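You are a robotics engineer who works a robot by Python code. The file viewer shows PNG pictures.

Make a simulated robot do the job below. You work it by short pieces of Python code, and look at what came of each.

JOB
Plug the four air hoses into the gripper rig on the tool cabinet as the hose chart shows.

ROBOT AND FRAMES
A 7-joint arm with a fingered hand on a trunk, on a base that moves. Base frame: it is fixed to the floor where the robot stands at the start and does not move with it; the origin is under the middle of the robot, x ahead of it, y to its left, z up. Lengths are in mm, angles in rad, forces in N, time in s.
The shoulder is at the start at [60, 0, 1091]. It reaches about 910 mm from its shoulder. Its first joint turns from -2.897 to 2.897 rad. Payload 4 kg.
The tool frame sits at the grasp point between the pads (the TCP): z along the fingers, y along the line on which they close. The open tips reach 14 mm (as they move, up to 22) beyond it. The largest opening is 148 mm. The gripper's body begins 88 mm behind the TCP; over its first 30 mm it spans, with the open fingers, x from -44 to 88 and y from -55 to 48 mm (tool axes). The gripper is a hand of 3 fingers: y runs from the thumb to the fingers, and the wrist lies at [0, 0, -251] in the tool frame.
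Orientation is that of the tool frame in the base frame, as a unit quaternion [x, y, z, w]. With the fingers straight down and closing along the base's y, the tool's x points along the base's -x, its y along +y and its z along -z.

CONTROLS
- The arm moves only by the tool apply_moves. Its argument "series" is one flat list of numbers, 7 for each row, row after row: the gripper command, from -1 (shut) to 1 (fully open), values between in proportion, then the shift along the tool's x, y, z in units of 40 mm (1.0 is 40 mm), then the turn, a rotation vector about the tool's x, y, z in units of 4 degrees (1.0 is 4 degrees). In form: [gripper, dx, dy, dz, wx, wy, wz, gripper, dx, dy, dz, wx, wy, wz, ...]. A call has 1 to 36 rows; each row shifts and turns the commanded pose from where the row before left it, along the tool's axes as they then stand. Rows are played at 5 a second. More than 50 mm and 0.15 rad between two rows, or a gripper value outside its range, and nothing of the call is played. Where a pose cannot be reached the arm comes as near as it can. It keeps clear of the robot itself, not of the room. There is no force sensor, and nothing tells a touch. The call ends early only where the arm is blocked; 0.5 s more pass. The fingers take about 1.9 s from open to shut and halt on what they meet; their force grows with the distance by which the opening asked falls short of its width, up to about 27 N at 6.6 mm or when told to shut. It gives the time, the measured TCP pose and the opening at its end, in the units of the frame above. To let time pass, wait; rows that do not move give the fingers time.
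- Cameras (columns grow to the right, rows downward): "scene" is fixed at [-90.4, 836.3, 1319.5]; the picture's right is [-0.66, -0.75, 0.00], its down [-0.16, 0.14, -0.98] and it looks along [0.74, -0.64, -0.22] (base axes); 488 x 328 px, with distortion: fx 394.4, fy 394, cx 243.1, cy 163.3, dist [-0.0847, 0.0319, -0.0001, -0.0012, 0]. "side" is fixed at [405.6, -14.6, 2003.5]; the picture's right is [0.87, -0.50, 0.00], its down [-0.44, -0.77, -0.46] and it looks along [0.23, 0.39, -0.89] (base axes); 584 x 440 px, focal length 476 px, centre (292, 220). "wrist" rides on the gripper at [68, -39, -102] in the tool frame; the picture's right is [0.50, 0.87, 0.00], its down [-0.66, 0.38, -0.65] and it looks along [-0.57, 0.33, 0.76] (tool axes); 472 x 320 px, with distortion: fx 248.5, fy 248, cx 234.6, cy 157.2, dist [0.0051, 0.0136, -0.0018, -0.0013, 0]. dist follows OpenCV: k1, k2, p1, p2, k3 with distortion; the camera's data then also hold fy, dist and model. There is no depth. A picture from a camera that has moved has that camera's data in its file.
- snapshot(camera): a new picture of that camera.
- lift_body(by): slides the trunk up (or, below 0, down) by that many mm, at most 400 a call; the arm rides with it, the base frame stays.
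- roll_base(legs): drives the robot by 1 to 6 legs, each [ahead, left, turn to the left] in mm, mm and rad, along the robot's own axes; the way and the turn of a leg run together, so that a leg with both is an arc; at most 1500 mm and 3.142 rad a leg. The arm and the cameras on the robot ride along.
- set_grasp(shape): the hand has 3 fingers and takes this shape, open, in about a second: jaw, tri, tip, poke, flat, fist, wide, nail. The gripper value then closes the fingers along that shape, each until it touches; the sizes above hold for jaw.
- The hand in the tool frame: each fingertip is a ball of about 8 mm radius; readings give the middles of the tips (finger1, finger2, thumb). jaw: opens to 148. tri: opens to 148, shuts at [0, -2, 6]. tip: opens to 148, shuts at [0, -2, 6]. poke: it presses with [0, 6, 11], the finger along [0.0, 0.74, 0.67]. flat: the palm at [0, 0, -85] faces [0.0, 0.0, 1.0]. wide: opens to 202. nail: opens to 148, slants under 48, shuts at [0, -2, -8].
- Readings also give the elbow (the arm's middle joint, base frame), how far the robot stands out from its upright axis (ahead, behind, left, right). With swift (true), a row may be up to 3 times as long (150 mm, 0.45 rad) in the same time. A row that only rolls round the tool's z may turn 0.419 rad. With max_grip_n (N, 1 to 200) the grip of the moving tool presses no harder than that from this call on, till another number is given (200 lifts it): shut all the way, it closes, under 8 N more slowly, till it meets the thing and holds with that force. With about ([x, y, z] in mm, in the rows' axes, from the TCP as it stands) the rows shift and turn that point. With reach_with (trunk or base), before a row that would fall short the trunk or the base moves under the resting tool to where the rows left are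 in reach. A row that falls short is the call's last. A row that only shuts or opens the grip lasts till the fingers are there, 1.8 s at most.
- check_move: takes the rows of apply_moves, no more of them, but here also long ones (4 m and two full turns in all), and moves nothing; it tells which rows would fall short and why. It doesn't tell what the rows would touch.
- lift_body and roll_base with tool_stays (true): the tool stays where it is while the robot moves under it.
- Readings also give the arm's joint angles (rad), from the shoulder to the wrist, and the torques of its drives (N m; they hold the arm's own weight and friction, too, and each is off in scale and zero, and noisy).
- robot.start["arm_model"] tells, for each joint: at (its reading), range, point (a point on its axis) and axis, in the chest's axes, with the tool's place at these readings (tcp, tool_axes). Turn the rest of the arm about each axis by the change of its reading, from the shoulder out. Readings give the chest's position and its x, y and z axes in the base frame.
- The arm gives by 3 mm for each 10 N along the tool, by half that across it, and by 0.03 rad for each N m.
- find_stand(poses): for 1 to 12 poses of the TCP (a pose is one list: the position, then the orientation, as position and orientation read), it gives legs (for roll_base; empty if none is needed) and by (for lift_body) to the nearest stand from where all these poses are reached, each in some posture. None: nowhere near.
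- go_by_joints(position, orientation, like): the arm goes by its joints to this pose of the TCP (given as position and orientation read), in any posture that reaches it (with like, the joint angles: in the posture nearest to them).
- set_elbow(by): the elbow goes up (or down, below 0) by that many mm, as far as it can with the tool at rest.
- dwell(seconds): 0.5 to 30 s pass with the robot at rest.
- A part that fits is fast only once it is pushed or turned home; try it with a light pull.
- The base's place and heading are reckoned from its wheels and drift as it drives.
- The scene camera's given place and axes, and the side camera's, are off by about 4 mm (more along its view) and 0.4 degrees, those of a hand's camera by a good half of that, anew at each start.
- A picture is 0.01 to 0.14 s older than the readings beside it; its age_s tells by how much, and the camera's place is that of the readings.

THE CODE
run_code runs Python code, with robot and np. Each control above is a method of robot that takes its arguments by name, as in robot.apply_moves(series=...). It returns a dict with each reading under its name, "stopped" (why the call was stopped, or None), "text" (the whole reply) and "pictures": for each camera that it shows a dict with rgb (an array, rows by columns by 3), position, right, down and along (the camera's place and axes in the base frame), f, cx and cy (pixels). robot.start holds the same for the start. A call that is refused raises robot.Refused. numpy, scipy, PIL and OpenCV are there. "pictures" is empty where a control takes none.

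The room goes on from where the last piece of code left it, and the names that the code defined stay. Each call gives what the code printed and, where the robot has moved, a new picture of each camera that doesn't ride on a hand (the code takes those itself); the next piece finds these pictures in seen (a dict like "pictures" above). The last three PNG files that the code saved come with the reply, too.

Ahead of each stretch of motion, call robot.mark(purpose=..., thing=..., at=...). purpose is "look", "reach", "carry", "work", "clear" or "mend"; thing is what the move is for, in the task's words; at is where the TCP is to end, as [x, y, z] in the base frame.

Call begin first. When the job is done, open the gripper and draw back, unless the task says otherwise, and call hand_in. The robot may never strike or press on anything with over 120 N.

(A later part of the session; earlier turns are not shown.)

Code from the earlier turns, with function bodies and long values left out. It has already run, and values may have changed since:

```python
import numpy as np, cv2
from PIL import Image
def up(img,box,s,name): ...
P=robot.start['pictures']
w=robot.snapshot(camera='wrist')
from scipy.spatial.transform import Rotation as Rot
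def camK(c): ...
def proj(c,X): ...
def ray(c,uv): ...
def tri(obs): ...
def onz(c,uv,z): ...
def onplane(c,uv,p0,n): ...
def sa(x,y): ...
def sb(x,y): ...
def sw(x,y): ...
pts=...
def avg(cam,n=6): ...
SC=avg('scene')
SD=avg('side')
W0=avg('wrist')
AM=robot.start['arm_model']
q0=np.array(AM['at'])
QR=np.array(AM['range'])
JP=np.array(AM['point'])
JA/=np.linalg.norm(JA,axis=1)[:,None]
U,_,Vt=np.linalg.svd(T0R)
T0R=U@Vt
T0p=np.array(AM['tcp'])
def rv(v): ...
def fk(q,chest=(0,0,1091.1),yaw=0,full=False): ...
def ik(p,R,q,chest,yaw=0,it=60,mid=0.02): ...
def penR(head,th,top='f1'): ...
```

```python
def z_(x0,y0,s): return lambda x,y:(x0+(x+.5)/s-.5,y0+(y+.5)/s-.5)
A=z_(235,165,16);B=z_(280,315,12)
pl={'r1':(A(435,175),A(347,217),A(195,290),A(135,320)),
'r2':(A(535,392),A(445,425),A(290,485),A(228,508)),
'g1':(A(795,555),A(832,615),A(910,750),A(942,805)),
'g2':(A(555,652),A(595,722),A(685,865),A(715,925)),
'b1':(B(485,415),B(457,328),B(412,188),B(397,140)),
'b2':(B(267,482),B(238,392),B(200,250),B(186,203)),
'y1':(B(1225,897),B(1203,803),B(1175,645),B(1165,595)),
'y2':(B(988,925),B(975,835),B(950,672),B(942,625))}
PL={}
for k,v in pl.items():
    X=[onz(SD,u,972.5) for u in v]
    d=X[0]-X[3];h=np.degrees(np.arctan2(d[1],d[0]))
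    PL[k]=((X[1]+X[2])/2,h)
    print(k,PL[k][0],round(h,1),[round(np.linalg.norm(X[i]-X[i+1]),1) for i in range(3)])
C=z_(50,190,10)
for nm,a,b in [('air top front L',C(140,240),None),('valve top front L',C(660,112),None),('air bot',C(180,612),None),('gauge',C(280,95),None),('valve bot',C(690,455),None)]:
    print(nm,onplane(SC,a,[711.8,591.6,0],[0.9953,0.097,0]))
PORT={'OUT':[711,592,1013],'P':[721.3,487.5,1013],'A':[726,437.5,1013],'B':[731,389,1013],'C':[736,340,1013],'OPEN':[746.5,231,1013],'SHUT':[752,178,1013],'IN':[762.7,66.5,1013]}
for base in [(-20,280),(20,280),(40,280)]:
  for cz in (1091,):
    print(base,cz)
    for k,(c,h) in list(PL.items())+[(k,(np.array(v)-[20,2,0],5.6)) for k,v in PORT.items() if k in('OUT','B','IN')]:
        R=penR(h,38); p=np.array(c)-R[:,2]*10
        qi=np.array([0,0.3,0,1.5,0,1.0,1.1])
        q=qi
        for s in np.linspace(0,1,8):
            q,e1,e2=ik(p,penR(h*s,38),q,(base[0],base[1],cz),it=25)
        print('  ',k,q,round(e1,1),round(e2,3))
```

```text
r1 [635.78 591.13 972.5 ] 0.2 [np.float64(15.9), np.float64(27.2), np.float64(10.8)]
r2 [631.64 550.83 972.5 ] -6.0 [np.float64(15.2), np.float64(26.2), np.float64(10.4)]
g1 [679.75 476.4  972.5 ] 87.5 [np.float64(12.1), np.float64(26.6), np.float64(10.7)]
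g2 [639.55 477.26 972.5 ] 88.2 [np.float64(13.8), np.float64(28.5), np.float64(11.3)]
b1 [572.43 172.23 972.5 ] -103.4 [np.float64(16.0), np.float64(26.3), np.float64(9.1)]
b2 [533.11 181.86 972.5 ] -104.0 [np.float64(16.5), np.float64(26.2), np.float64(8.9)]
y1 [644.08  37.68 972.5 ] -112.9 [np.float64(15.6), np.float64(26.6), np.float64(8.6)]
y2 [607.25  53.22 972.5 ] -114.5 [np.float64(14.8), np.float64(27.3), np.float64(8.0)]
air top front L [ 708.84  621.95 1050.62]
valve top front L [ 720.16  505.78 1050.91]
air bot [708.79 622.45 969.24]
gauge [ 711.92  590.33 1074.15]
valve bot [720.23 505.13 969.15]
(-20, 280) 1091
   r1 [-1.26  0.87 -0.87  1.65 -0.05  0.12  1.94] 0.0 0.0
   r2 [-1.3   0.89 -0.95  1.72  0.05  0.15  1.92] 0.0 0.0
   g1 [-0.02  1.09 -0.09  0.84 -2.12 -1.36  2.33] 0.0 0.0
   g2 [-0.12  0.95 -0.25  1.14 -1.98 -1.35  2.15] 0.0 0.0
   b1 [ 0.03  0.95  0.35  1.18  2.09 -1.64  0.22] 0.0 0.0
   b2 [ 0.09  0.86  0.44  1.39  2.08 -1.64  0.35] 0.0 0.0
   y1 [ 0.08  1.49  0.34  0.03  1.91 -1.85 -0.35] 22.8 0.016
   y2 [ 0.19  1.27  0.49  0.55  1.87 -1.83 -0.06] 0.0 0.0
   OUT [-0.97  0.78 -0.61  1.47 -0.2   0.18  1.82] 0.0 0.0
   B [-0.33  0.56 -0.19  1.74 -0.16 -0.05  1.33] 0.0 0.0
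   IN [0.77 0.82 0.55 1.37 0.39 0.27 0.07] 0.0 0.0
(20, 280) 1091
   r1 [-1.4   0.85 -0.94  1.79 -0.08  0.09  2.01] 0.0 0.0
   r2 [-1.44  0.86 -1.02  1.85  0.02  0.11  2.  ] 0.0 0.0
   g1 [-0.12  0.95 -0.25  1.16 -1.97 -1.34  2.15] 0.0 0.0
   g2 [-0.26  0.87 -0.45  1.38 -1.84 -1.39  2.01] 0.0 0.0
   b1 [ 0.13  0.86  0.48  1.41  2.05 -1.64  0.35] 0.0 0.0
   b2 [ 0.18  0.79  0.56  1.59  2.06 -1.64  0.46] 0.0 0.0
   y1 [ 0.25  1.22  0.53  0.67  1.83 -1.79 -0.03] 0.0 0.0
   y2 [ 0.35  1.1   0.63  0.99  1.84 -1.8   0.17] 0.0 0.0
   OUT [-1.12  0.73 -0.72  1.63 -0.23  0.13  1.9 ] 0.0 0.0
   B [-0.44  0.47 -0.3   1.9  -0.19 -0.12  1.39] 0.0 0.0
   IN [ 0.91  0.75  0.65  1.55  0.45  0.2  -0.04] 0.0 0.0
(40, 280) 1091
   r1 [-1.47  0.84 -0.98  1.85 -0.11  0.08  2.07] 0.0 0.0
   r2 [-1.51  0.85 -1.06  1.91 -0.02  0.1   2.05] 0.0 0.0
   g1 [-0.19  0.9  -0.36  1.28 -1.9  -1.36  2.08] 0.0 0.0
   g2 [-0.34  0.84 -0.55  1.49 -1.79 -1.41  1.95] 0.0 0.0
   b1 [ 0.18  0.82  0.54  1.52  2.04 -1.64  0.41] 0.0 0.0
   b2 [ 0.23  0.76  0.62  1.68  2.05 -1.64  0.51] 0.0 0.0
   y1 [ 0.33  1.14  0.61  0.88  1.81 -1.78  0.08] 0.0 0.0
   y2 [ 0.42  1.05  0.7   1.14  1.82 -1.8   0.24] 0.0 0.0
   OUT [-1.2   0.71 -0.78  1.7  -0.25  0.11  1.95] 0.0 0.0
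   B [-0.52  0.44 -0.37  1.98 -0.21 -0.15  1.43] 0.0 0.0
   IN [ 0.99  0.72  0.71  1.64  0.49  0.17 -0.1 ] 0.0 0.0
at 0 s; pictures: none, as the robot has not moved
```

```python
def mask(img,col):
    r,g,b=[img[...,i].astype(float) for i in range(3)]
    return {'b':b-np.maximum(r,g)*1.15-10,'g':g-np.maximum(r,b)*1.2-8,'y':np.minimum(r,g)-b*1.6-10,'r':r-np.maximum(g,b)*1.6-10}[col]
from scipy.ndimage import map_coordinates as mc
cur={'b':[(583,885),(575,820),(555,750),(535,680),(518,610),(506,540),(505,495),(520,463),(540,490),(565,555),(590,640),(615,730),(638,810),(650,865)],
'g':[(518,450),(525,500),(550,560),(600,625),(640,680),(675,730),(697,750),(700,725),(680,680),(650,615),(615,540),(585,470),(574,425)],
'y':[(835,1025),(842,960),(830,880),(826,800),(835,745),(868,722),(905,740),(918,800),(914,880),(908,960),(908,1015)]}
for col,L in cur.items():
    m1=mask(SC['rgb'],col);m2=mask(W0['rgb'],col)
    print(col)
    for uv in L:
        zs=np.arange(960,1070,1.);X=np.array([onz(SD,sb(*uv),z) for z in zs])
        p=proj(SC,X);s=mc(m1,[p[:,1],p[:,0]],order=1)
        pk=[i for i in range(1,len(zs)-1) if s[i]>s[i-1] and s[i]>=s[i+1] and s[i]>5]
        print('  ',uv,[X[i].round().astype(int).tolist() for i in pk])
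for base in [(10,280),(30,280)]:
  for cz in (1150,):
    print(base,cz)
    for k,(c,h) in list(PL.items())+[(k,(np.array(v)-[20,2,0],5.6)) for k,v in PORT.items() if k in('OUT','B','IN')]:
        R=penR(h,35); p=np.array(c)-R[:,2]*10-7*np.array([np.cos(np.radians(h)),np.sin(np.radians(h)),0])
        q=np.array([0,0.5,0,1.8,0,-0.3,1.1])
        for s in np.linspace(0,1,8):
            q,e1,e2=ik(p,penR(h*s,35),q,(base[0],base[1],cz),it=25)
        print('  ',k,q,round(e1,1),round(e2,3))
```

```text
b
   (583, 885) [[540, 205, 968], [538, 201, 988], [530, 187, 1050]]
   (575, 820) [[555, 239, 967], [552, 234, 985], [542, 216, 1060]]
   (555, 750) [[565, 279, 967], [561, 271, 994]]
   (535, 680) [[576, 321, 966], [569, 308, 1007]]
   (518, 610) [[589, 364, 966], [579, 344, 1021], [571, 327, 1067]]
   (506, 540) [[603, 404, 972], [592, 379, 1033]]
   (505, 495) [[614, 423, 988], [605, 405, 1030], [598, 390, 1066]]
   (520, 463) []
   (540, 490) [[633, 415, 990], [626, 403, 1019]]
   (565, 555) [[618, 360, 1021], [610, 346, 1057]]
   (590, 640) [[608, 314, 1006], [598, 298, 1054]]
   (615, 730) [[597, 267, 985]]
   (638, 810) [[587, 225, 972], [572, 205, 1056]]
   (650, 865) [[577, 196, 970], [565, 180, 1045]]
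g
   (518, 450) [[640, 456, 965], [636, 448, 983], [635, 445, 988]]
   (525, 500) []
   (550, 560) [[618, 377, 980], [616, 374, 987]]
   (600, 625) [[623, 328, 978]]
   (640, 680) [[627, 289, 974], [618, 277, 1015]]
   (675, 730) [[620, 243, 1015]]
   (697, 750) [[632, 236, 981], [630, 234, 986], [625, 228, 1010]]
   (700, 725) [[634, 240, 1010]]
   (680, 680) [[649, 281, 963], [640, 269, 1002], [638, 267, 1010]]
   (650, 615) [[654, 323, 966], [653, 321, 972], [652, 320, 975], [650, 316, 985]]
   (615, 540) [[662, 375, 963]]
   (585, 470) [[669, 423, 966], [667, 420, 973]]
   (574, 425) []
y
   (835, 1025) [[618, 74, 969], [616, 73, 979], [615, 73, 985], [613, 72, 993]]
   (842, 960) [[641, 101, 967], [639, 100, 976], [637, 99, 985]]
   (830, 880) [[659, 140, 965], [658, 139, 971], [654, 137, 986], [653, 136, 992]]
   (826, 800) [[681, 178, 971], [672, 172, 1003], [671, 171, 1009]]
   (835, 745) [[702, 202, 972], [700, 200, 979], [693, 195, 1005], [691, 193, 1011]]
   (868, 722) []
   (905, 740) [[737, 184, 974], [734, 182, 984], [733, 181, 987]]
   (918, 800) [[719, 149, 990], [717, 148, 996]]
   (914, 880) [[696, 116, 977], [694, 115, 983]]
   (908, 960) [[672, 83, 963], [670, 83, 973]]
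   (908, 1015) [[656, 60, 963], [653, 59, 975]]
(10, 280) 1150
   r1 [-0.99  0.78 -0.33  1.81  1.27 -0.44  0.48] 0.0 0.0
   r2 [-0.96  0.75 -0.32  1.86  1.34 -0.5   0.47] 0.0 0.0
   g1 [ 0.1   1.08  0.11  1.1  -2.19 -1.19  2.13] 0.0 0.0
   g2 [ 0.13  0.97  0.14  1.33 -2.17 -1.12  2.02] 0.0 0.0
   b1 [-0.17  0.97  0.03  1.33  2.27 -1.45  0.3 ] 0.0 0.0
   b2 [-0.18  0.88  0.06  1.51  2.27 -1.42  0.41] 0.0 0.0
   y1 [ 0.05  1.42 -0.07  0.39  2.31 -1.69 -0.14] 0.0 0.0
   y2 [ 0.02  1.19 -0.04  0.86  2.31 -1.56  0.08] 0.0 0.0
   OUT [-1.06  0.82 -0.61  1.68  1.09 -0.14  0.61] 0.0 0.0
   B [-0.23  0.59 -0.04  1.95  0.2  -0.36  0.94] 0.0 0.0
   IN [ 1.05  0.97  0.86  1.6  -0.9   0.02  1.1 ] 0.0 0.0
(30, 280) 1150
   r1 [-0.99  0.74 -0.29  1.87  1.25 -0.5   0.5 ] 0.0 0.0
   r2 [-0.96  0.72 -0.27  1.93  1.32 -0.55  0.5 ] 0.0 0.0
   g1 [ 0.13  1.02  0.15  1.23 -2.19 -1.14  2.08] 0.0 0.0
   g2 [ 0.12  0.92  0.12  1.44 -2.12 -1.1   1.96] 0.0 0.0
   b1 [-0.17  0.92  0.04  1.44  2.26 -1.42  0.35] 0.0 0.0
   b2 [-0.17  0.84  0.08  1.61  2.26 -1.4   0.46] 0.0 0.0
   y1 [ 0.04  1.25 -0.07  0.74  2.32 -1.57 -0.01] 0.0 0.0
   y2 [ 0.03  1.11 -0.03  1.03  2.3  -1.51  0.14] 0.0 0.0
   OUT [-1.03  0.76 -0.51  1.75  1.12 -0.23  0.53] 0.0 0.0
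   B [-0.25  0.55 -0.05  2.03  0.2  -0.4   0.95] 0.0 0.0
   IN [ 1.08  0.92  0.84  1.68 -0.96 -0.03  1.18] 0.0 0.0
at 0 s; pictures: none, as the robot has not moved
```

```python
robot.mark(purpose='reach',thing='red hose',at=[348,198,1300])
r=robot.roll_base(legs=[[0,270,0]])
print(r['text'])
```

```text
time_s: 2.5
position: [349.2, 186.7, 1299.6]
orientation: [0.003, 1.0, -0.001, 0.001]
grip_width: 147.8
shape: jaw
fingertips: [[71.3, 40.8, 5.7], [-71.1, 40.6, 5.7], [-0.4, -81.8, 6.5]]
joint angles: [-0.321, -0.143, -0.471, 1.426, -0.068, 1.841, -1.735]
joint torques: [-0.27, -4.41, 0.73, -5.68, -0.08, -0.08, 0.09]
elbow: [51.3, 237.4, 1427.2]
trunk travel left (down, up): [-526.0, 64.0]
robot x, y, heading: [3.8, 260.5, -0.003]
stands out: [430.0, 285.0, 338.0, 290.0]
chest position: [1.5, 259.7, 1091.0]
chest axes: [[1.0, -0.0032, 0.0], [0.0032, 1.0, -0.0004], [0.0, 0.0004, 1.0]]
at 2 s; pictures: scene, side
```

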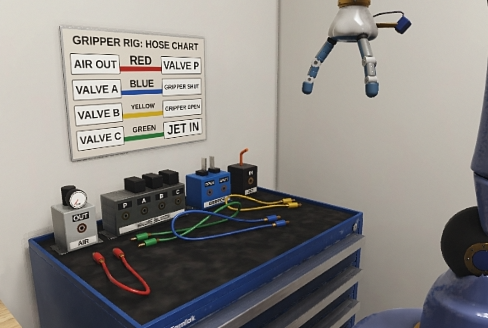

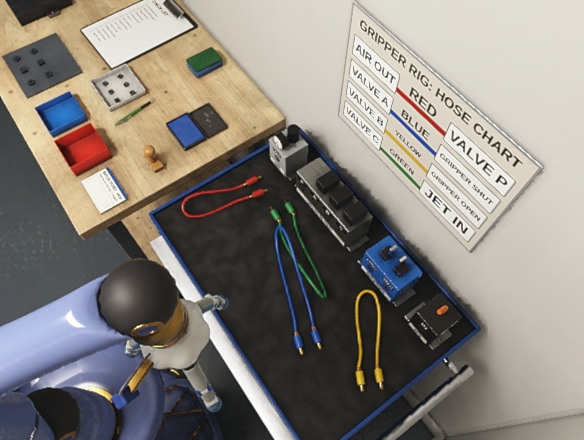

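```python
SC1=avg('scene',3);SD1=avg('side',3);W1=avg('wrist',3)
im=(np.clip(SD1['rgb']/255.,0,1)**0.6*255).astype(np.uint8)
up(im,(0,220,330,440),4,'a.png')
up(W1['rgb'],(0,0,472,320),3,'b.png')
for uv in [(215,425),(200,395),(160,400)]:
    print(uv,[onz(SD,uv,z).round() for z in (100,250,900)])
last=r
def pose_of(r): return np.array(r['position'],float),Rot.from_quat(r['orientation']).as_matrix()
def tipsW(r):
    p,R=pose_of(r); return np.array(r['fingertips'])@R.T+p
print(tipsW(r)); print(proj(SC,tipsW(r)),proj(SD,tipsW(r)))
up(SC1['rgb'],(290,0,430,110),8,'c.png')
```

```text
(215, 425) [array([223., 236., 100.]), array([237., 216., 250.]), array([300., 131., 900.])]
(200, 395) [array([219., 358., 100.]), array([234., 329., 250.]), array([298., 202., 900.])]
(160, 400) [array([ 81., 417., 100.]), array([107., 383., 250.]), array([218., 236., 900.])]
[[ 278.16  227.92 1293.68]
 [ 420.55  226.86 1293.96]
 [ 349.12  104.89 1293.26]]
[[369.87  92.52]
 [306.25  89.79]
 [371.55  90.22]] [[134.22 351.2 ]
 [221.87 304.68]
 [214.44 402.92]]
at 2 s; pictures: a.png, b.png, c.png
```

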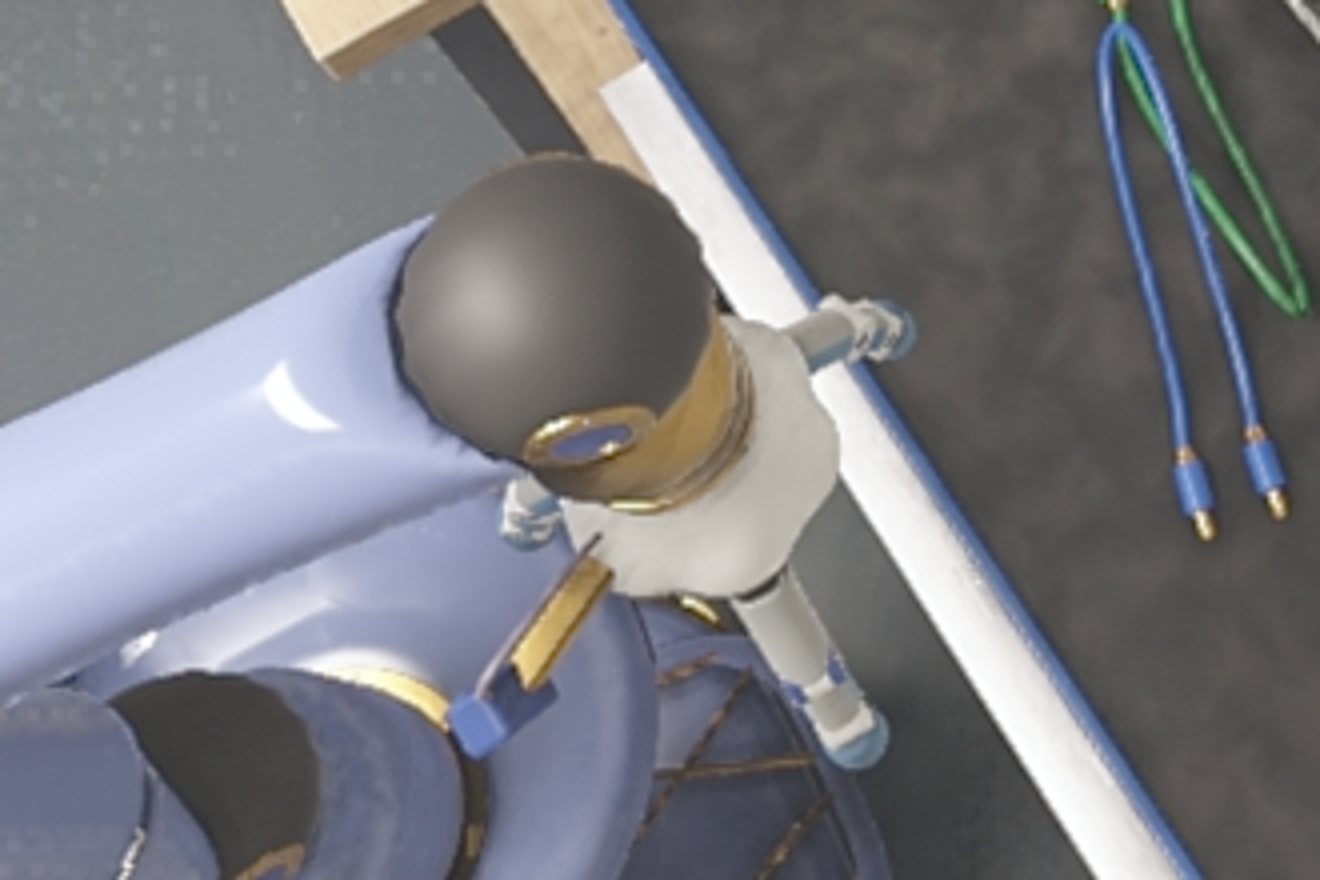

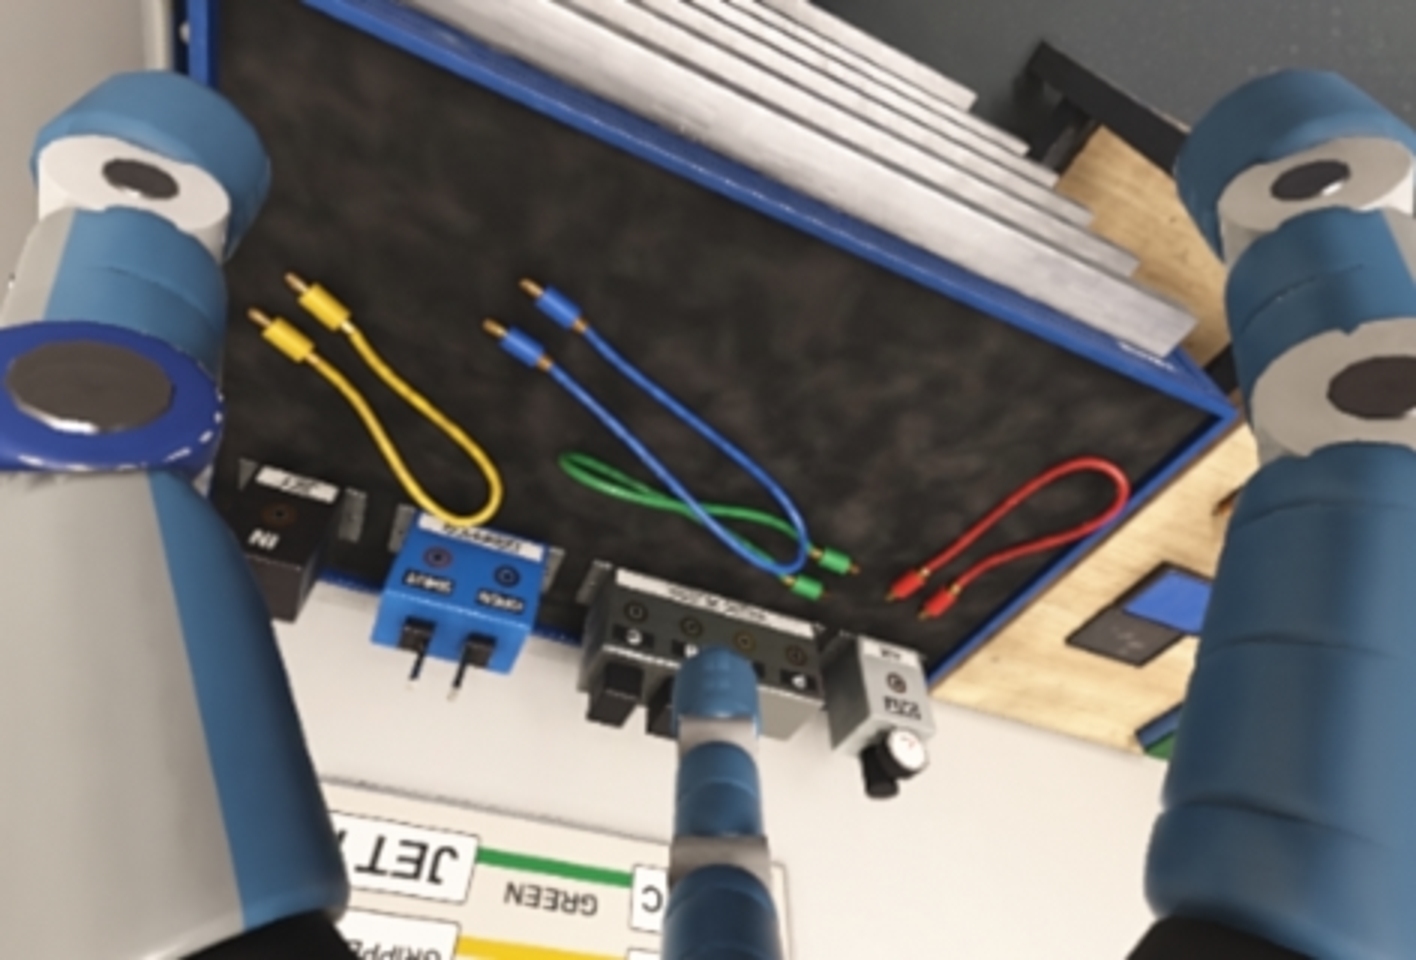

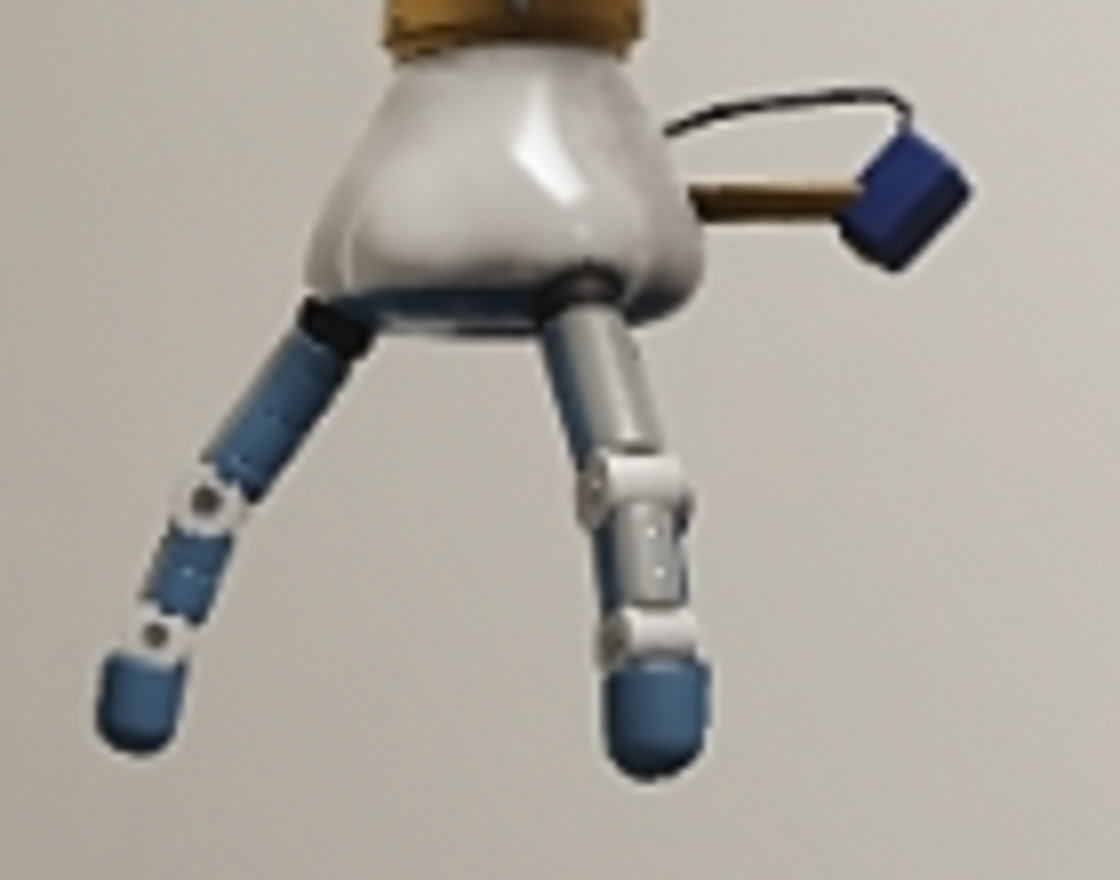

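```python
r=robot.roll_base(legs=[[40,5,0]])
r=robot.lift_body(by=50,tool_stays=True)
print(r['text']); last=r
from scipy.spatial.transform import Slerp
from scipy.interpolate import CubicSpline, PchipInterpolator
CMD=list(pose_of(r)); GC=1.0
def gw(w): return w/73.9-1
def make_rows(poses,start=None):
    p,R=start if start else CMD
    out=[]
    for pn,Rn,g in poses:
        d=R.T@(pn-p); w=Rot.from_matrix(R.T@Rn).as_rotvec()
        out+= [float(np.clip(g,-1,1))]+(d/40).tolist()+(np.degrees(w)/4).tolist()
        p,R=pn,Rn
    return out
def line(p1,R1,g=None,step=8,rs=0.06,start=None,n=None):
    p,R=start if start else CMD
    g=GC if g is None else g
    w=Rot.from_matrix(R.T@R1).as_rotvec()
    n=n or max(1,int(np.ceil(max(np.linalg.norm(p1-p)/step,np.linalg.norm(w)/rs))))
    return [(p+(p1-p)*s,R@rv(w*s),g) for s in np.arange(1,n+1)/n]
def resample(f,vmax=35,wmax=0.12,ease=True,N=400):
    # f(s)->(p,R,g)
    S=np.linspace(0,1,N);Q=[f(s) for s in S]
    d=np.array([max(np.linalg.norm(Q[i+1][0]-Q[i][0])/vmax,np.linalg.norm(Rot.from_matrix(Q[i][1].T@Q[i+1][1]).as_rotvec())/wmax,1e-6) for i in range(N-1)])
    L=np.r_[0,np.cumsum(d)];T=L[-1]
    n=int(np.ceil(T+(2 if ease else 0)))
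    v=np.ones(n)
    if ease and n>=5: v[0]=.4;v[1]=.8;v[-1]=.25;v[-2]=.55
    c=np.cumsum(v);c=c/c[-1]*T
    return [f(np.interp(x,L,S)) for x in c]
LOG=[]
def play(poses,**kw):
    global CMD,GC,last
    for i in range(0,len(poses),36):
        ch=poses[i:i+36]
        r=robot.apply_moves(series=make_rows(ch),**kw)
        CMD=[ch[-1][0].copy(),ch[-1][1].copy()];GC=ch[-1][2];last=r
        if r['stopped']: print('STOPPED',r['stopped']);break
    p,R=pose_of(r)
    print('t',r['time_s'],'p',p,'err',p-CMD[0],'rot err deg',np.degrees(Rot.from_matrix(R@CMD[1].T).as_rotvec()),'w',r['grip_width'])
    print(' tips',r['fingertips'],'q',r['joint angles'],'tq',r['joint torques'])
    return r
def check(poses):
    for_ = robot.check_move(series=make_rows(poses[:36])); print(for_['text'])
ss=lambda x:(lambda t:t*t*(3-2*t))(np.clip(x,0,1))
p0,R0=CMD
f1h=np.degrees(np.arctan2(*(R0@[.866,.5,0])[[1,0]]));print(f1h)
TH=35
def fwd(h): return np.array([np.cos(np.radians(h)),np.sin(np.radians(h)),0])
Rg=penR(0,TH)
pg=PL['r1'][0]-5*fwd(0)+[0,0,55]-Rg@[-8.5,-4.9,11]-25*fwd(0)
def f(s):
    th=90+(TH-90)*ss((s-0.15)/0.85)
    Rr=penR(0,th)@rv([0,0,-np.radians(f1h)*(1-s)])
    p=p0+(pg-p0)*np.array([s,ss(s*0.85+0.15)*s**0.0 if False else 1-(1-s)**1.5,s**1.5])
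    return p,Rr,1+(gw(36)-1)*s
print(np.degrees(np.linalg.norm(Rot.from_matrix(f(0)[1]@R0.T).as_rotvec())))
path=resample(f,vmax=40,wmax=0.14);print(len(path),pg)
check(path)
q=np.array(last['joint angles'])
for p,R,g in path:
    q,e1,e2=ik(p,R,q,last['chest position'],it=10,mid=0.005);print(p.round(),q)
```

```text
time_s: 5.2
position: [389.4, 189.7, 1298.2]
orientation: [0.003, 1.0, 0.0, 0.001]
grip_width: 147.8
shape: jaw
fingertips: [[71.3, 40.8, 5.7], [-71.1, 40.6, 5.7], [-0.4, -81.8, 6.5]]
joint angles: [-0.321, -0.194, -0.456, 1.627, -0.086, 1.688, -1.71]
joint torques: [-0.6, -4.28, 0.98, -6.05, -0.01, 0.02, 0.1]
elbow: [75.5, 240.4, 1476.4]
trunk travel left (down, up): [-576.0, 14.0]
robot x, y, heading: [39.9, 264.5, -0.0]
stands out: [431.0, 327.0, 338.0, 287.0]
chest position: [42.7, 263.5, 1139.6]
chest axes: [[1.0, -0.0035, 0.0], [0.0035, 1.0, -0.0001], [0.0, 0.0001, 1.0]]
149.65544878252268
0.11459364329520734
23 [ 602.39  591.13 1041.85]
every row is in reach
fingertips at the last pose, as now bent (base frame): [[653.0, 592.0, 1107.0], [582.0, 521.0, 1006.0], [582.0, 663.0, 1006.0]]
[ 394.  202. 1297.] [-0.32 -0.19 -0.43  1.63 -0.08  1.68 -1.62]
[ 403.  227. 1294.] [-0.33 -0.17 -0.38  1.63 -0.06  1.67 -1.45]
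[ 414.  256. 1288.] [-0.35 -0.14 -0.32  1.63 -0.04  1.65 -1.24]
[ 425.  285. 1281.] [-0.36 -0.11 -0.26  1.62 -0.03  1.62 -1.03]
[ 436.  313. 1272.] [-0.38 -0.08 -0.21  1.62 -0.02  1.58 -0.83]
[ 446.  340. 1263.] [-0.41 -0.06 -0.17  1.64 -0.02  1.52 -0.63]
[ 457.  364. 1253.] [-0.43 -0.05 -0.13  1.66 -0.04  1.44 -0.43]
[ 467.  387. 1242.] [-0.46 -0.04 -0.09  1.68 -0.06  1.35 -0.24]
[ 477.  409. 1231.] [-0.48 -0.03 -0.06  1.72 -0.09  1.26 -0.05]
[ 486.  429. 1220.] [-0.51 -0.02 -0.02  1.75 -0.14  1.16  0.15]
[ 496.  449. 1208.] [-0.53 -0.01  0.01  1.79 -0.21  1.06  0.36]
[ 505.  467. 1196.] [-0.56  0.01  0.04  1.83 -0.29  0.96  0.58]
[ 514.  484. 1183.] [-0.59  0.04  0.06  1.87 -0.39  0.87  0.81]
[ 524.  501. 1170.] [-0.62  0.07  0.07  1.9  -0.52  0.78  1.08]
[ 533.  516. 1156.] [-0.67  0.11  0.08  1.93 -0.68  0.71  1.37]
[ 542.  531. 1142.] [-0.72  0.16  0.06  1.96 -0.85  0.66  1.68]
[ 552.  545. 1127.] [-0.78  0.21  0.02  1.97 -1.04  0.63  2.  ]
[ 562.  558. 1111.] [-0.84  0.28 -0.02  1.97 -1.21  0.62  2.31]
[ 572.  570. 1094.] [-0.89  0.35 -0.06  1.97 -1.36  0.61  2.61]
[ 583.  580. 1077.] [-0.93  0.42 -0.1   1.95 -1.48  0.61  2.89]
[ 594.  588. 1058.] [-0.95  0.49 -0.12  1.92 -1.57  0.61  3.  ]
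[ 600.  591. 1047.] [-0.92  0.53 -0.1   1.91 -1.61  0.62  3.  ]
[ 602.  591. 1042.] [-0.87  0.54 -0.04  1.9  -1.64  0.64  3.  ]
at 5 s; pictures: scene, side
```

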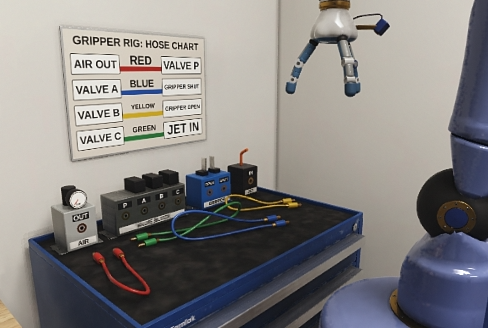

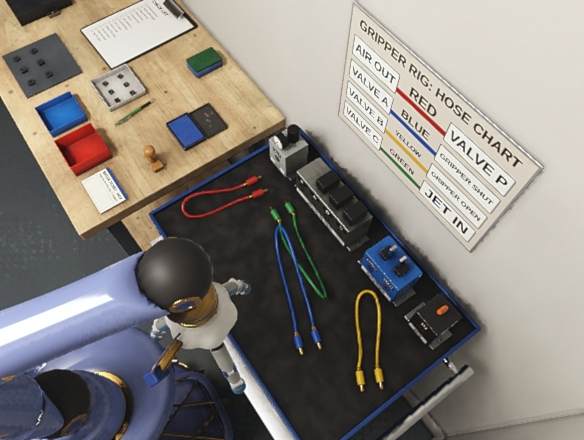

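```python
pa=PL['r1'][0]-5*fwd(0)+[0,0,110]-Rg@[-8.5,-4.9,11]-45*fwd(0)
qs=np.array(last['joint angles']);ch=last['chest position']
qt,e1,e2=ik(pa,Rg,[-0.9,0.6,-0.1,1.9,1.3,-0.55,0.45],ch,it=20,mid=0.0)
print(pa,qt,e1,e2)
tips=np.array(last['fingertips'])
for s in np.linspace(0,1,11):
    p,R,pts,ax=fk(qs+(qt-qs)*s,ch,full=True)
    print(p.round(),(tips@R.T+p).round().tolist(),pts[5].round())
```

```text
[ 582.39  591.13 1096.85] [-0.96  0.41 -0.11  1.92  1.7  -0.65 -0.05] 2.7847474288855413e-13 3.3053118854720935e-16
[ 390.  191. 1300.] [[319.0, 232.0, 1294.0], [461.0, 232.0, 1294.0], [391.0, 109.0, 1293.0]] [ 390.  191. 1551.]
[ 458.  267. 1281.] [[391.0, 314.0, 1271.0], [532.0, 302.0, 1292.0], [455.0, 187.0, 1263.0]] [ 419.  232. 1526.]
[ 512.  349. 1271.] [[451.0, 404.0, 1264.0], [586.0, 373.0, 1295.0], [503.0, 275.0, 1237.0]] [ 441.  275. 1500.]
[ 552.  428. 1267.] [[500.0, 492.0, 1269.0], [627.0, 435.0, 1298.0], [535.0, 365.0, 1217.0]] [ 456.  319. 1471.]
[ 582.  498. 1264.] [[542.0, 567.0, 1282.0], [657.0, 484.0, 1296.0], [556.0, 451.0, 1202.0]] [ 464.  364. 1441.]
[ 605.  553. 1259.] [[580.0, 623.0, 1294.0], [675.0, 518.0, 1282.0], [569.0, 527.0, 1190.0]] [ 465.  409. 1409.]
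[ 621.  592. 1246.] [[614.0, 657.0, 1296.0], [683.0, 539.0, 1255.0], [576.0, 590.0, 1176.0]] [ 459.  452. 1376.]
[ 629.  615. 1222.] [[642.0, 668.0, 1283.0], [677.0, 549.0, 1214.0], [581.0, 637.0, 1158.0]] [ 447.  492. 1343.]
[ 627.  621. 1186.] [[658.0, 659.0, 1253.0], [655.0, 548.0, 1164.0], [582.0, 665.0, 1133.0]] [ 429.  529. 1309.]
[ 613.  613. 1143.] [[657.0, 632.0, 1209.0], [617.0, 538.0, 1110.0], [578.0, 673.0, 1099.0]] [ 405.  563. 1275.]
[ 582.  591. 1097.] [[634.0, 591.0, 1161.0], [563.0, 520.0, 1060.0], [564.0, 662.0, 1059.0]] [ 377.  591. 1241.]
at 5 s; pictures: none, as the robot has not moved
```

```python
robot.mark(purpose='reach',thing='red hose plug',at=[622,591,987])
r=robot.go_by_joints(position=pa.tolist(),orientation=Rot.from_matrix(Rg).as_quat().tolist(),like=qt.tolist())
print(r['text']); last=r; CMD=list(pose_of(r))
VIEWS=[]
def look(n=3):
    c=avg('wrist',n); c['r']=last; VIEWS.append(c); return c
Wa=look()
pb=PL['r1'][0]-5*fwd(0)+[0,0,45]-Rg@[-8.5,-4.9,11]-18*fwd(0)
ps=line(pb,Rg,g=gw(36),n=8)
r=play(ps)
Wb=look()
up(Wa['rgb'],(0,0,472,320),3,'a.png');up(Wb['rgb'],(0,0,472,320),3,'b.png')
SC2=avg('scene',3);up(SC2['rgb'],(20,150,200,310),7,'c.png')
```

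```text
time_s: 8.1
position: [582.3, 590.7, 1097.3]
orientation: [0.856, 0.231, 0.447, 0.119]
grip_width: 147.9
shape: jaw
fingertips: [[71.3, 40.8, 5.7], [-71.1, 40.6, 5.7], [-0.4, -81.8, 6.5]]
joint angles: [-0.963, 0.408, -0.108, 1.922, 1.681, -0.642, -0.04]
joint torques: [-0.06, -13.36, -0.07, -5.89, -0.38, -0.56, 0.07]
elbow: [199.4, 398.6, 1437.8]
trunk travel left (down, up): [-576.0, 14.0]
robot x, y, heading: [40.0, 264.5, -0.0]
stands out: [602.0, 327.0, 425.0, 287.0]
chest position: [42.3, 263.0, 1140.9]
chest axes: [[1.0, -0.0035, 0.0], [0.0035, 1.0, 0.0], [0.0, 0.0, 1.0]]
t 10.2 p [ 607.5  590.1 1032. ] err [-1.89 -1.03  0.15] rot err deg [ 0.16  0.29 -0.31] w 41.7
 tips [[20.6, 11.9, 5.1], [-21.9, 11.7, 5.8], [-0.3, -29.7, 4.8]] q [-0.937, 0.578, -0.136, 1.885, 1.499, -0.59, 0.183] tq [-0.12, -15.86, -0.44, -4.87, -0.3, -0.54, 0.05]
at 10 s; pictures: scene, side, a.png, b.png, c.png
```

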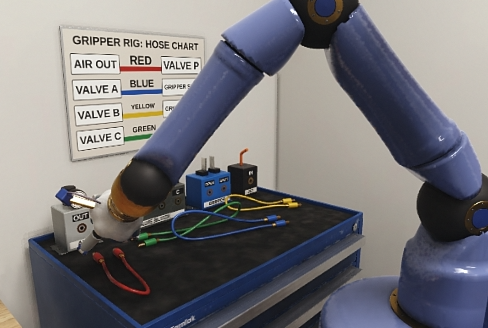

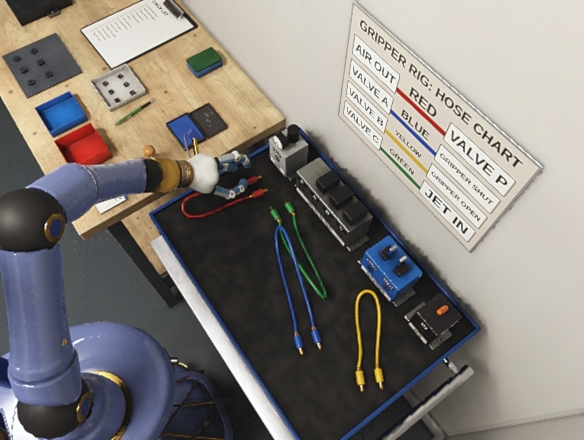

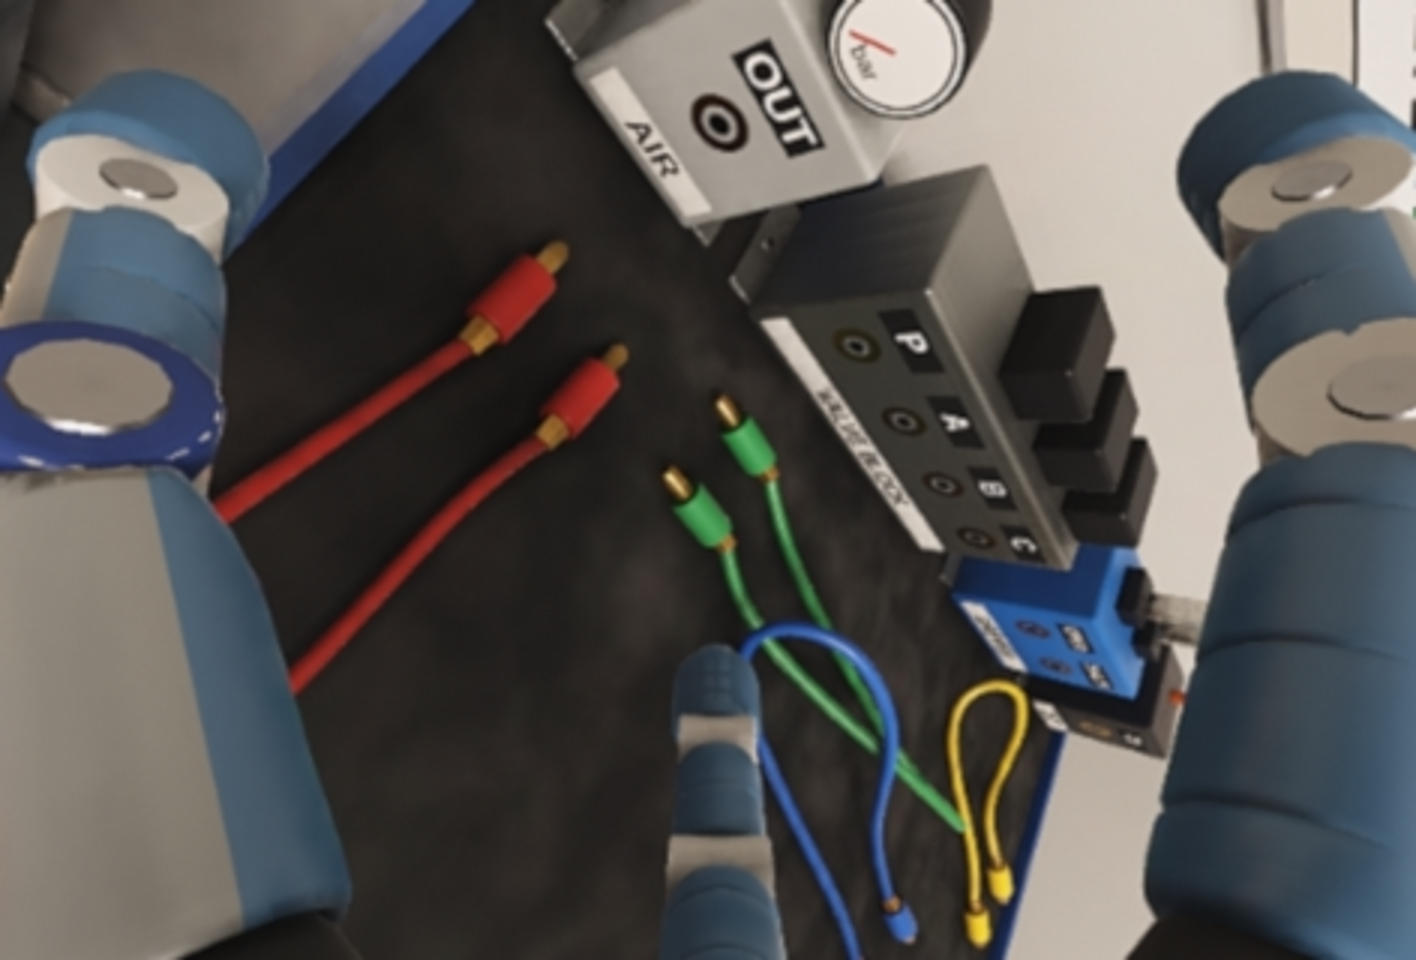

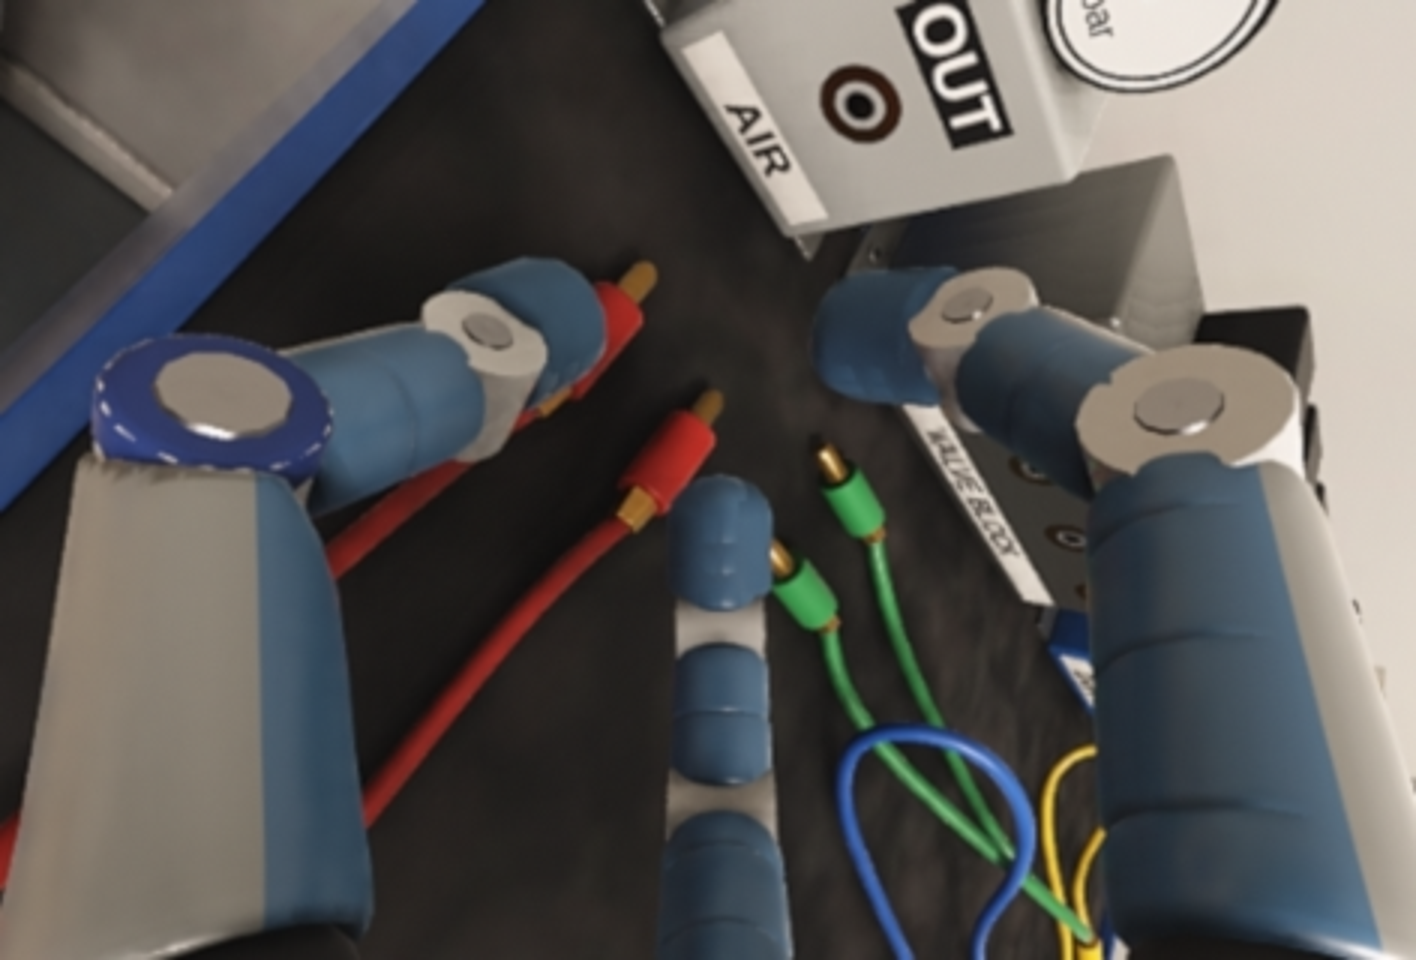

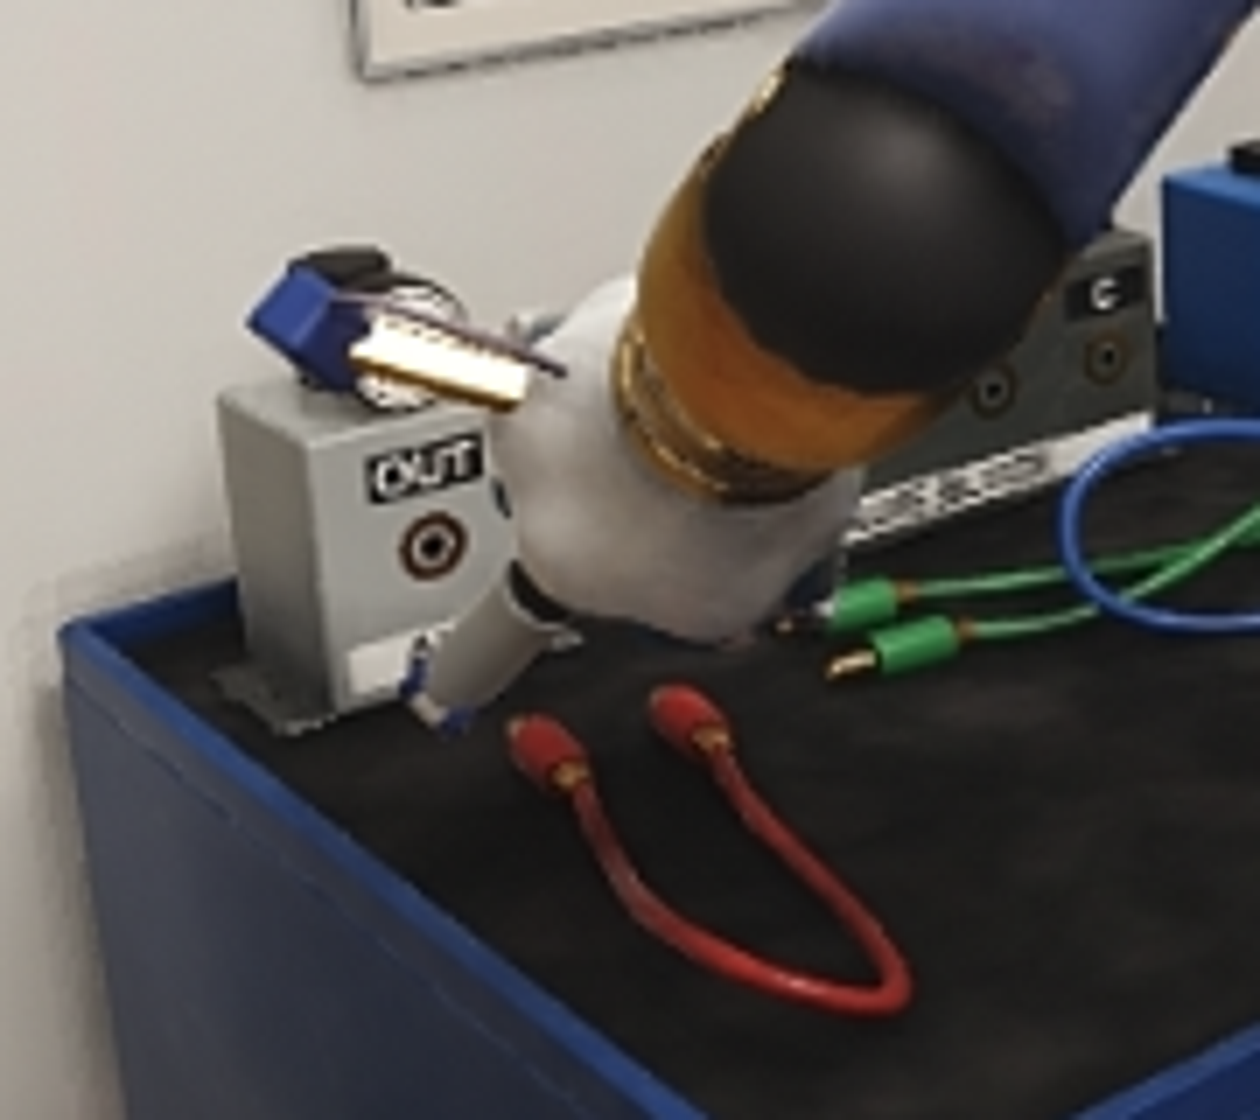

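```python
r=robot.dwell(seconds=0.5);last=r;print(r['text'])
Wb=look()
def toTool(c):
    p,R=pose_of(c['r']); d=dict(c)
    d['position']=R.T@(np.array(c['position'])-p)
    for k in('right','down','along'): d[k]=R.T@np.array(c[k])
    return d
WT=toTool(Wb);print({k:WT[k] for k in('position','right','down','along')})
w3=z_(0,0,3)
def rad(a): a=np.radians(a);return np.array([np.cos(a),np.sin(a),0])
for nm,uv,n,e in [('th DIP',(487,330),rad(0),rad(-90)),('th PIP',(222,393),rad(0),rad(-90)),('f1 DIP',(967,303),rad(-60),rad(30)),('f1 PIP',(1178,403),rad(-60),rad(30)),
                  ('open th DIP',(139,178),rad(0),rad(-90)),('open th PIP',(90,383),rad(0),rad(-90)),('open f1 DIP',(1310,180),rad(-60),rad(30))]:
    print(nm,[(lambda X:(round(X@e,1),round(X[2],1)))(onplane(WT,w3(*uv),n*o,n)) for o in (7,9,11)])
img=cv2.resize(Wb['rgb'],None,fx=4,fy=4,interpolation=cv2.INTER_CUBIC)
def sph(img,c,X,rr,s,col=(255,255,0),o=(0,0)):
    t=np.array(c['position']);v=X-t;d=np.linalg.norm(v);v/=d
    a=np.cross(v,[0.3,0.2,1]);a/=np.linalg.norm(a);b=np.cross(v,a)
    ph=np.linspace(0,2*np.pi,60)[:,None];k=rr/d
    Q=X-v*rr*k+rr*np.sqrt(1-k*k)*(np.cos(ph)*a+np.sin(ph)*b)
    pp=(proj(c,Q)-o+.5)*s-.5
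    cv2.polylines(img,[np.round(pp*16).astype(np.int32)],True,col,1,cv2.LINE_AA,4)
for t in r['fingertips']: sph(img,WT,np.array(t),8,4)
Image.fromarray(img[200:1000,500:1500]).save('a.png')
SD2=avg('side',3);img=cv2.resize(SD2['rgb'],None,fx=10,fy=10,interpolation=cv2.INTER_CUBIC)
for t in tipsW(r): sph(img,SD2,t,8,10)
Image.fromarray(img[1200:2200,1700:2900]).save('b.png')
```

```text
time_s: 10.7
position: [607.5, 590.3, 1032.0]
orientation: [0.859, 0.227, 0.444, 0.119]
grip_width: 34.8
shape: jaw
fingertips: [[15.1, 9.2, 3.2], [-16.6, 8.6, 3.0], [0.1, -22.8, 3.6]]
joint angles: [-0.937, 0.576, -0.136, 1.887, 1.499, -0.59, 0.183]
joint torques: [-0.45, -15.92, -0.84, -5.1, -0.35, -0.63, 0.09]
elbow: [233.0, 433.1, 1404.4]
trunk travel left (down, up): [-576.0, 14.0]
robot x, y, heading: [40.0, 264.5, -0.0]
stands out: [591.0, 327.0, 425.0, 287.0]
chest position: [42.3, 263.2, 1140.9]
chest axes: [[1.0, -0.0035, -0.0001], [0.0035, 1.0, -0.0002], [0.0001, 0.0002, 1.0]]
{'position': array([  68.64,  -38.23, -101.77]), 'right': array([ 0.5 ,  0.87, -0.  ]), 'down': array([-0.66,  0.38, -0.65]), 'along': array([-0.57,  0.33,  0.76])}
th DIP [(np.float64(38.0), np.float64(-8.8)), (np.float64(38.0), np.float64(-11.9)), (np.float64(38.0), np.float64(-14.9))]
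th PIP [(np.float64(58.6), np.float64(-39.4)), (np.float64(57.9), np.float64(-41.4)), (np.float64(57.3), np.float64(-43.5))]
f1 DIP [(np.float64(46.9), np.float64(-9.3)), (np.float64(46.7), np.float64(-12.4)), (np.float64(46.5), np.float64(-15.4))]
f1 PIP [(np.float64(59.3), np.float64(-41.6)), (np.float64(58.7), np.float64(-43.6)), (np.float64(58.0), np.float64(-45.6))]
open th DIP [(np.float64(80.4), np.float64(-10.5)), (np.float64(79.1), np.float64(-13.5)), (np.float64(77.7), np.float64(-16.4))]
open th PIP [(np.float64(67.3), np.float64(-44.3)), (np.float64(66.4), np.float64(-46.1)), (np.float64(65.5), np.float64(-48.0))]
open f1 DIP [(np.float64(84.1), np.float64(-16.2)), (np.float64(82.7), np.float64(-19.0)), (np.float64(81.2), np.float64(-21.8))]
at 11 s; pictures: scene, side, a.png, b.png
```

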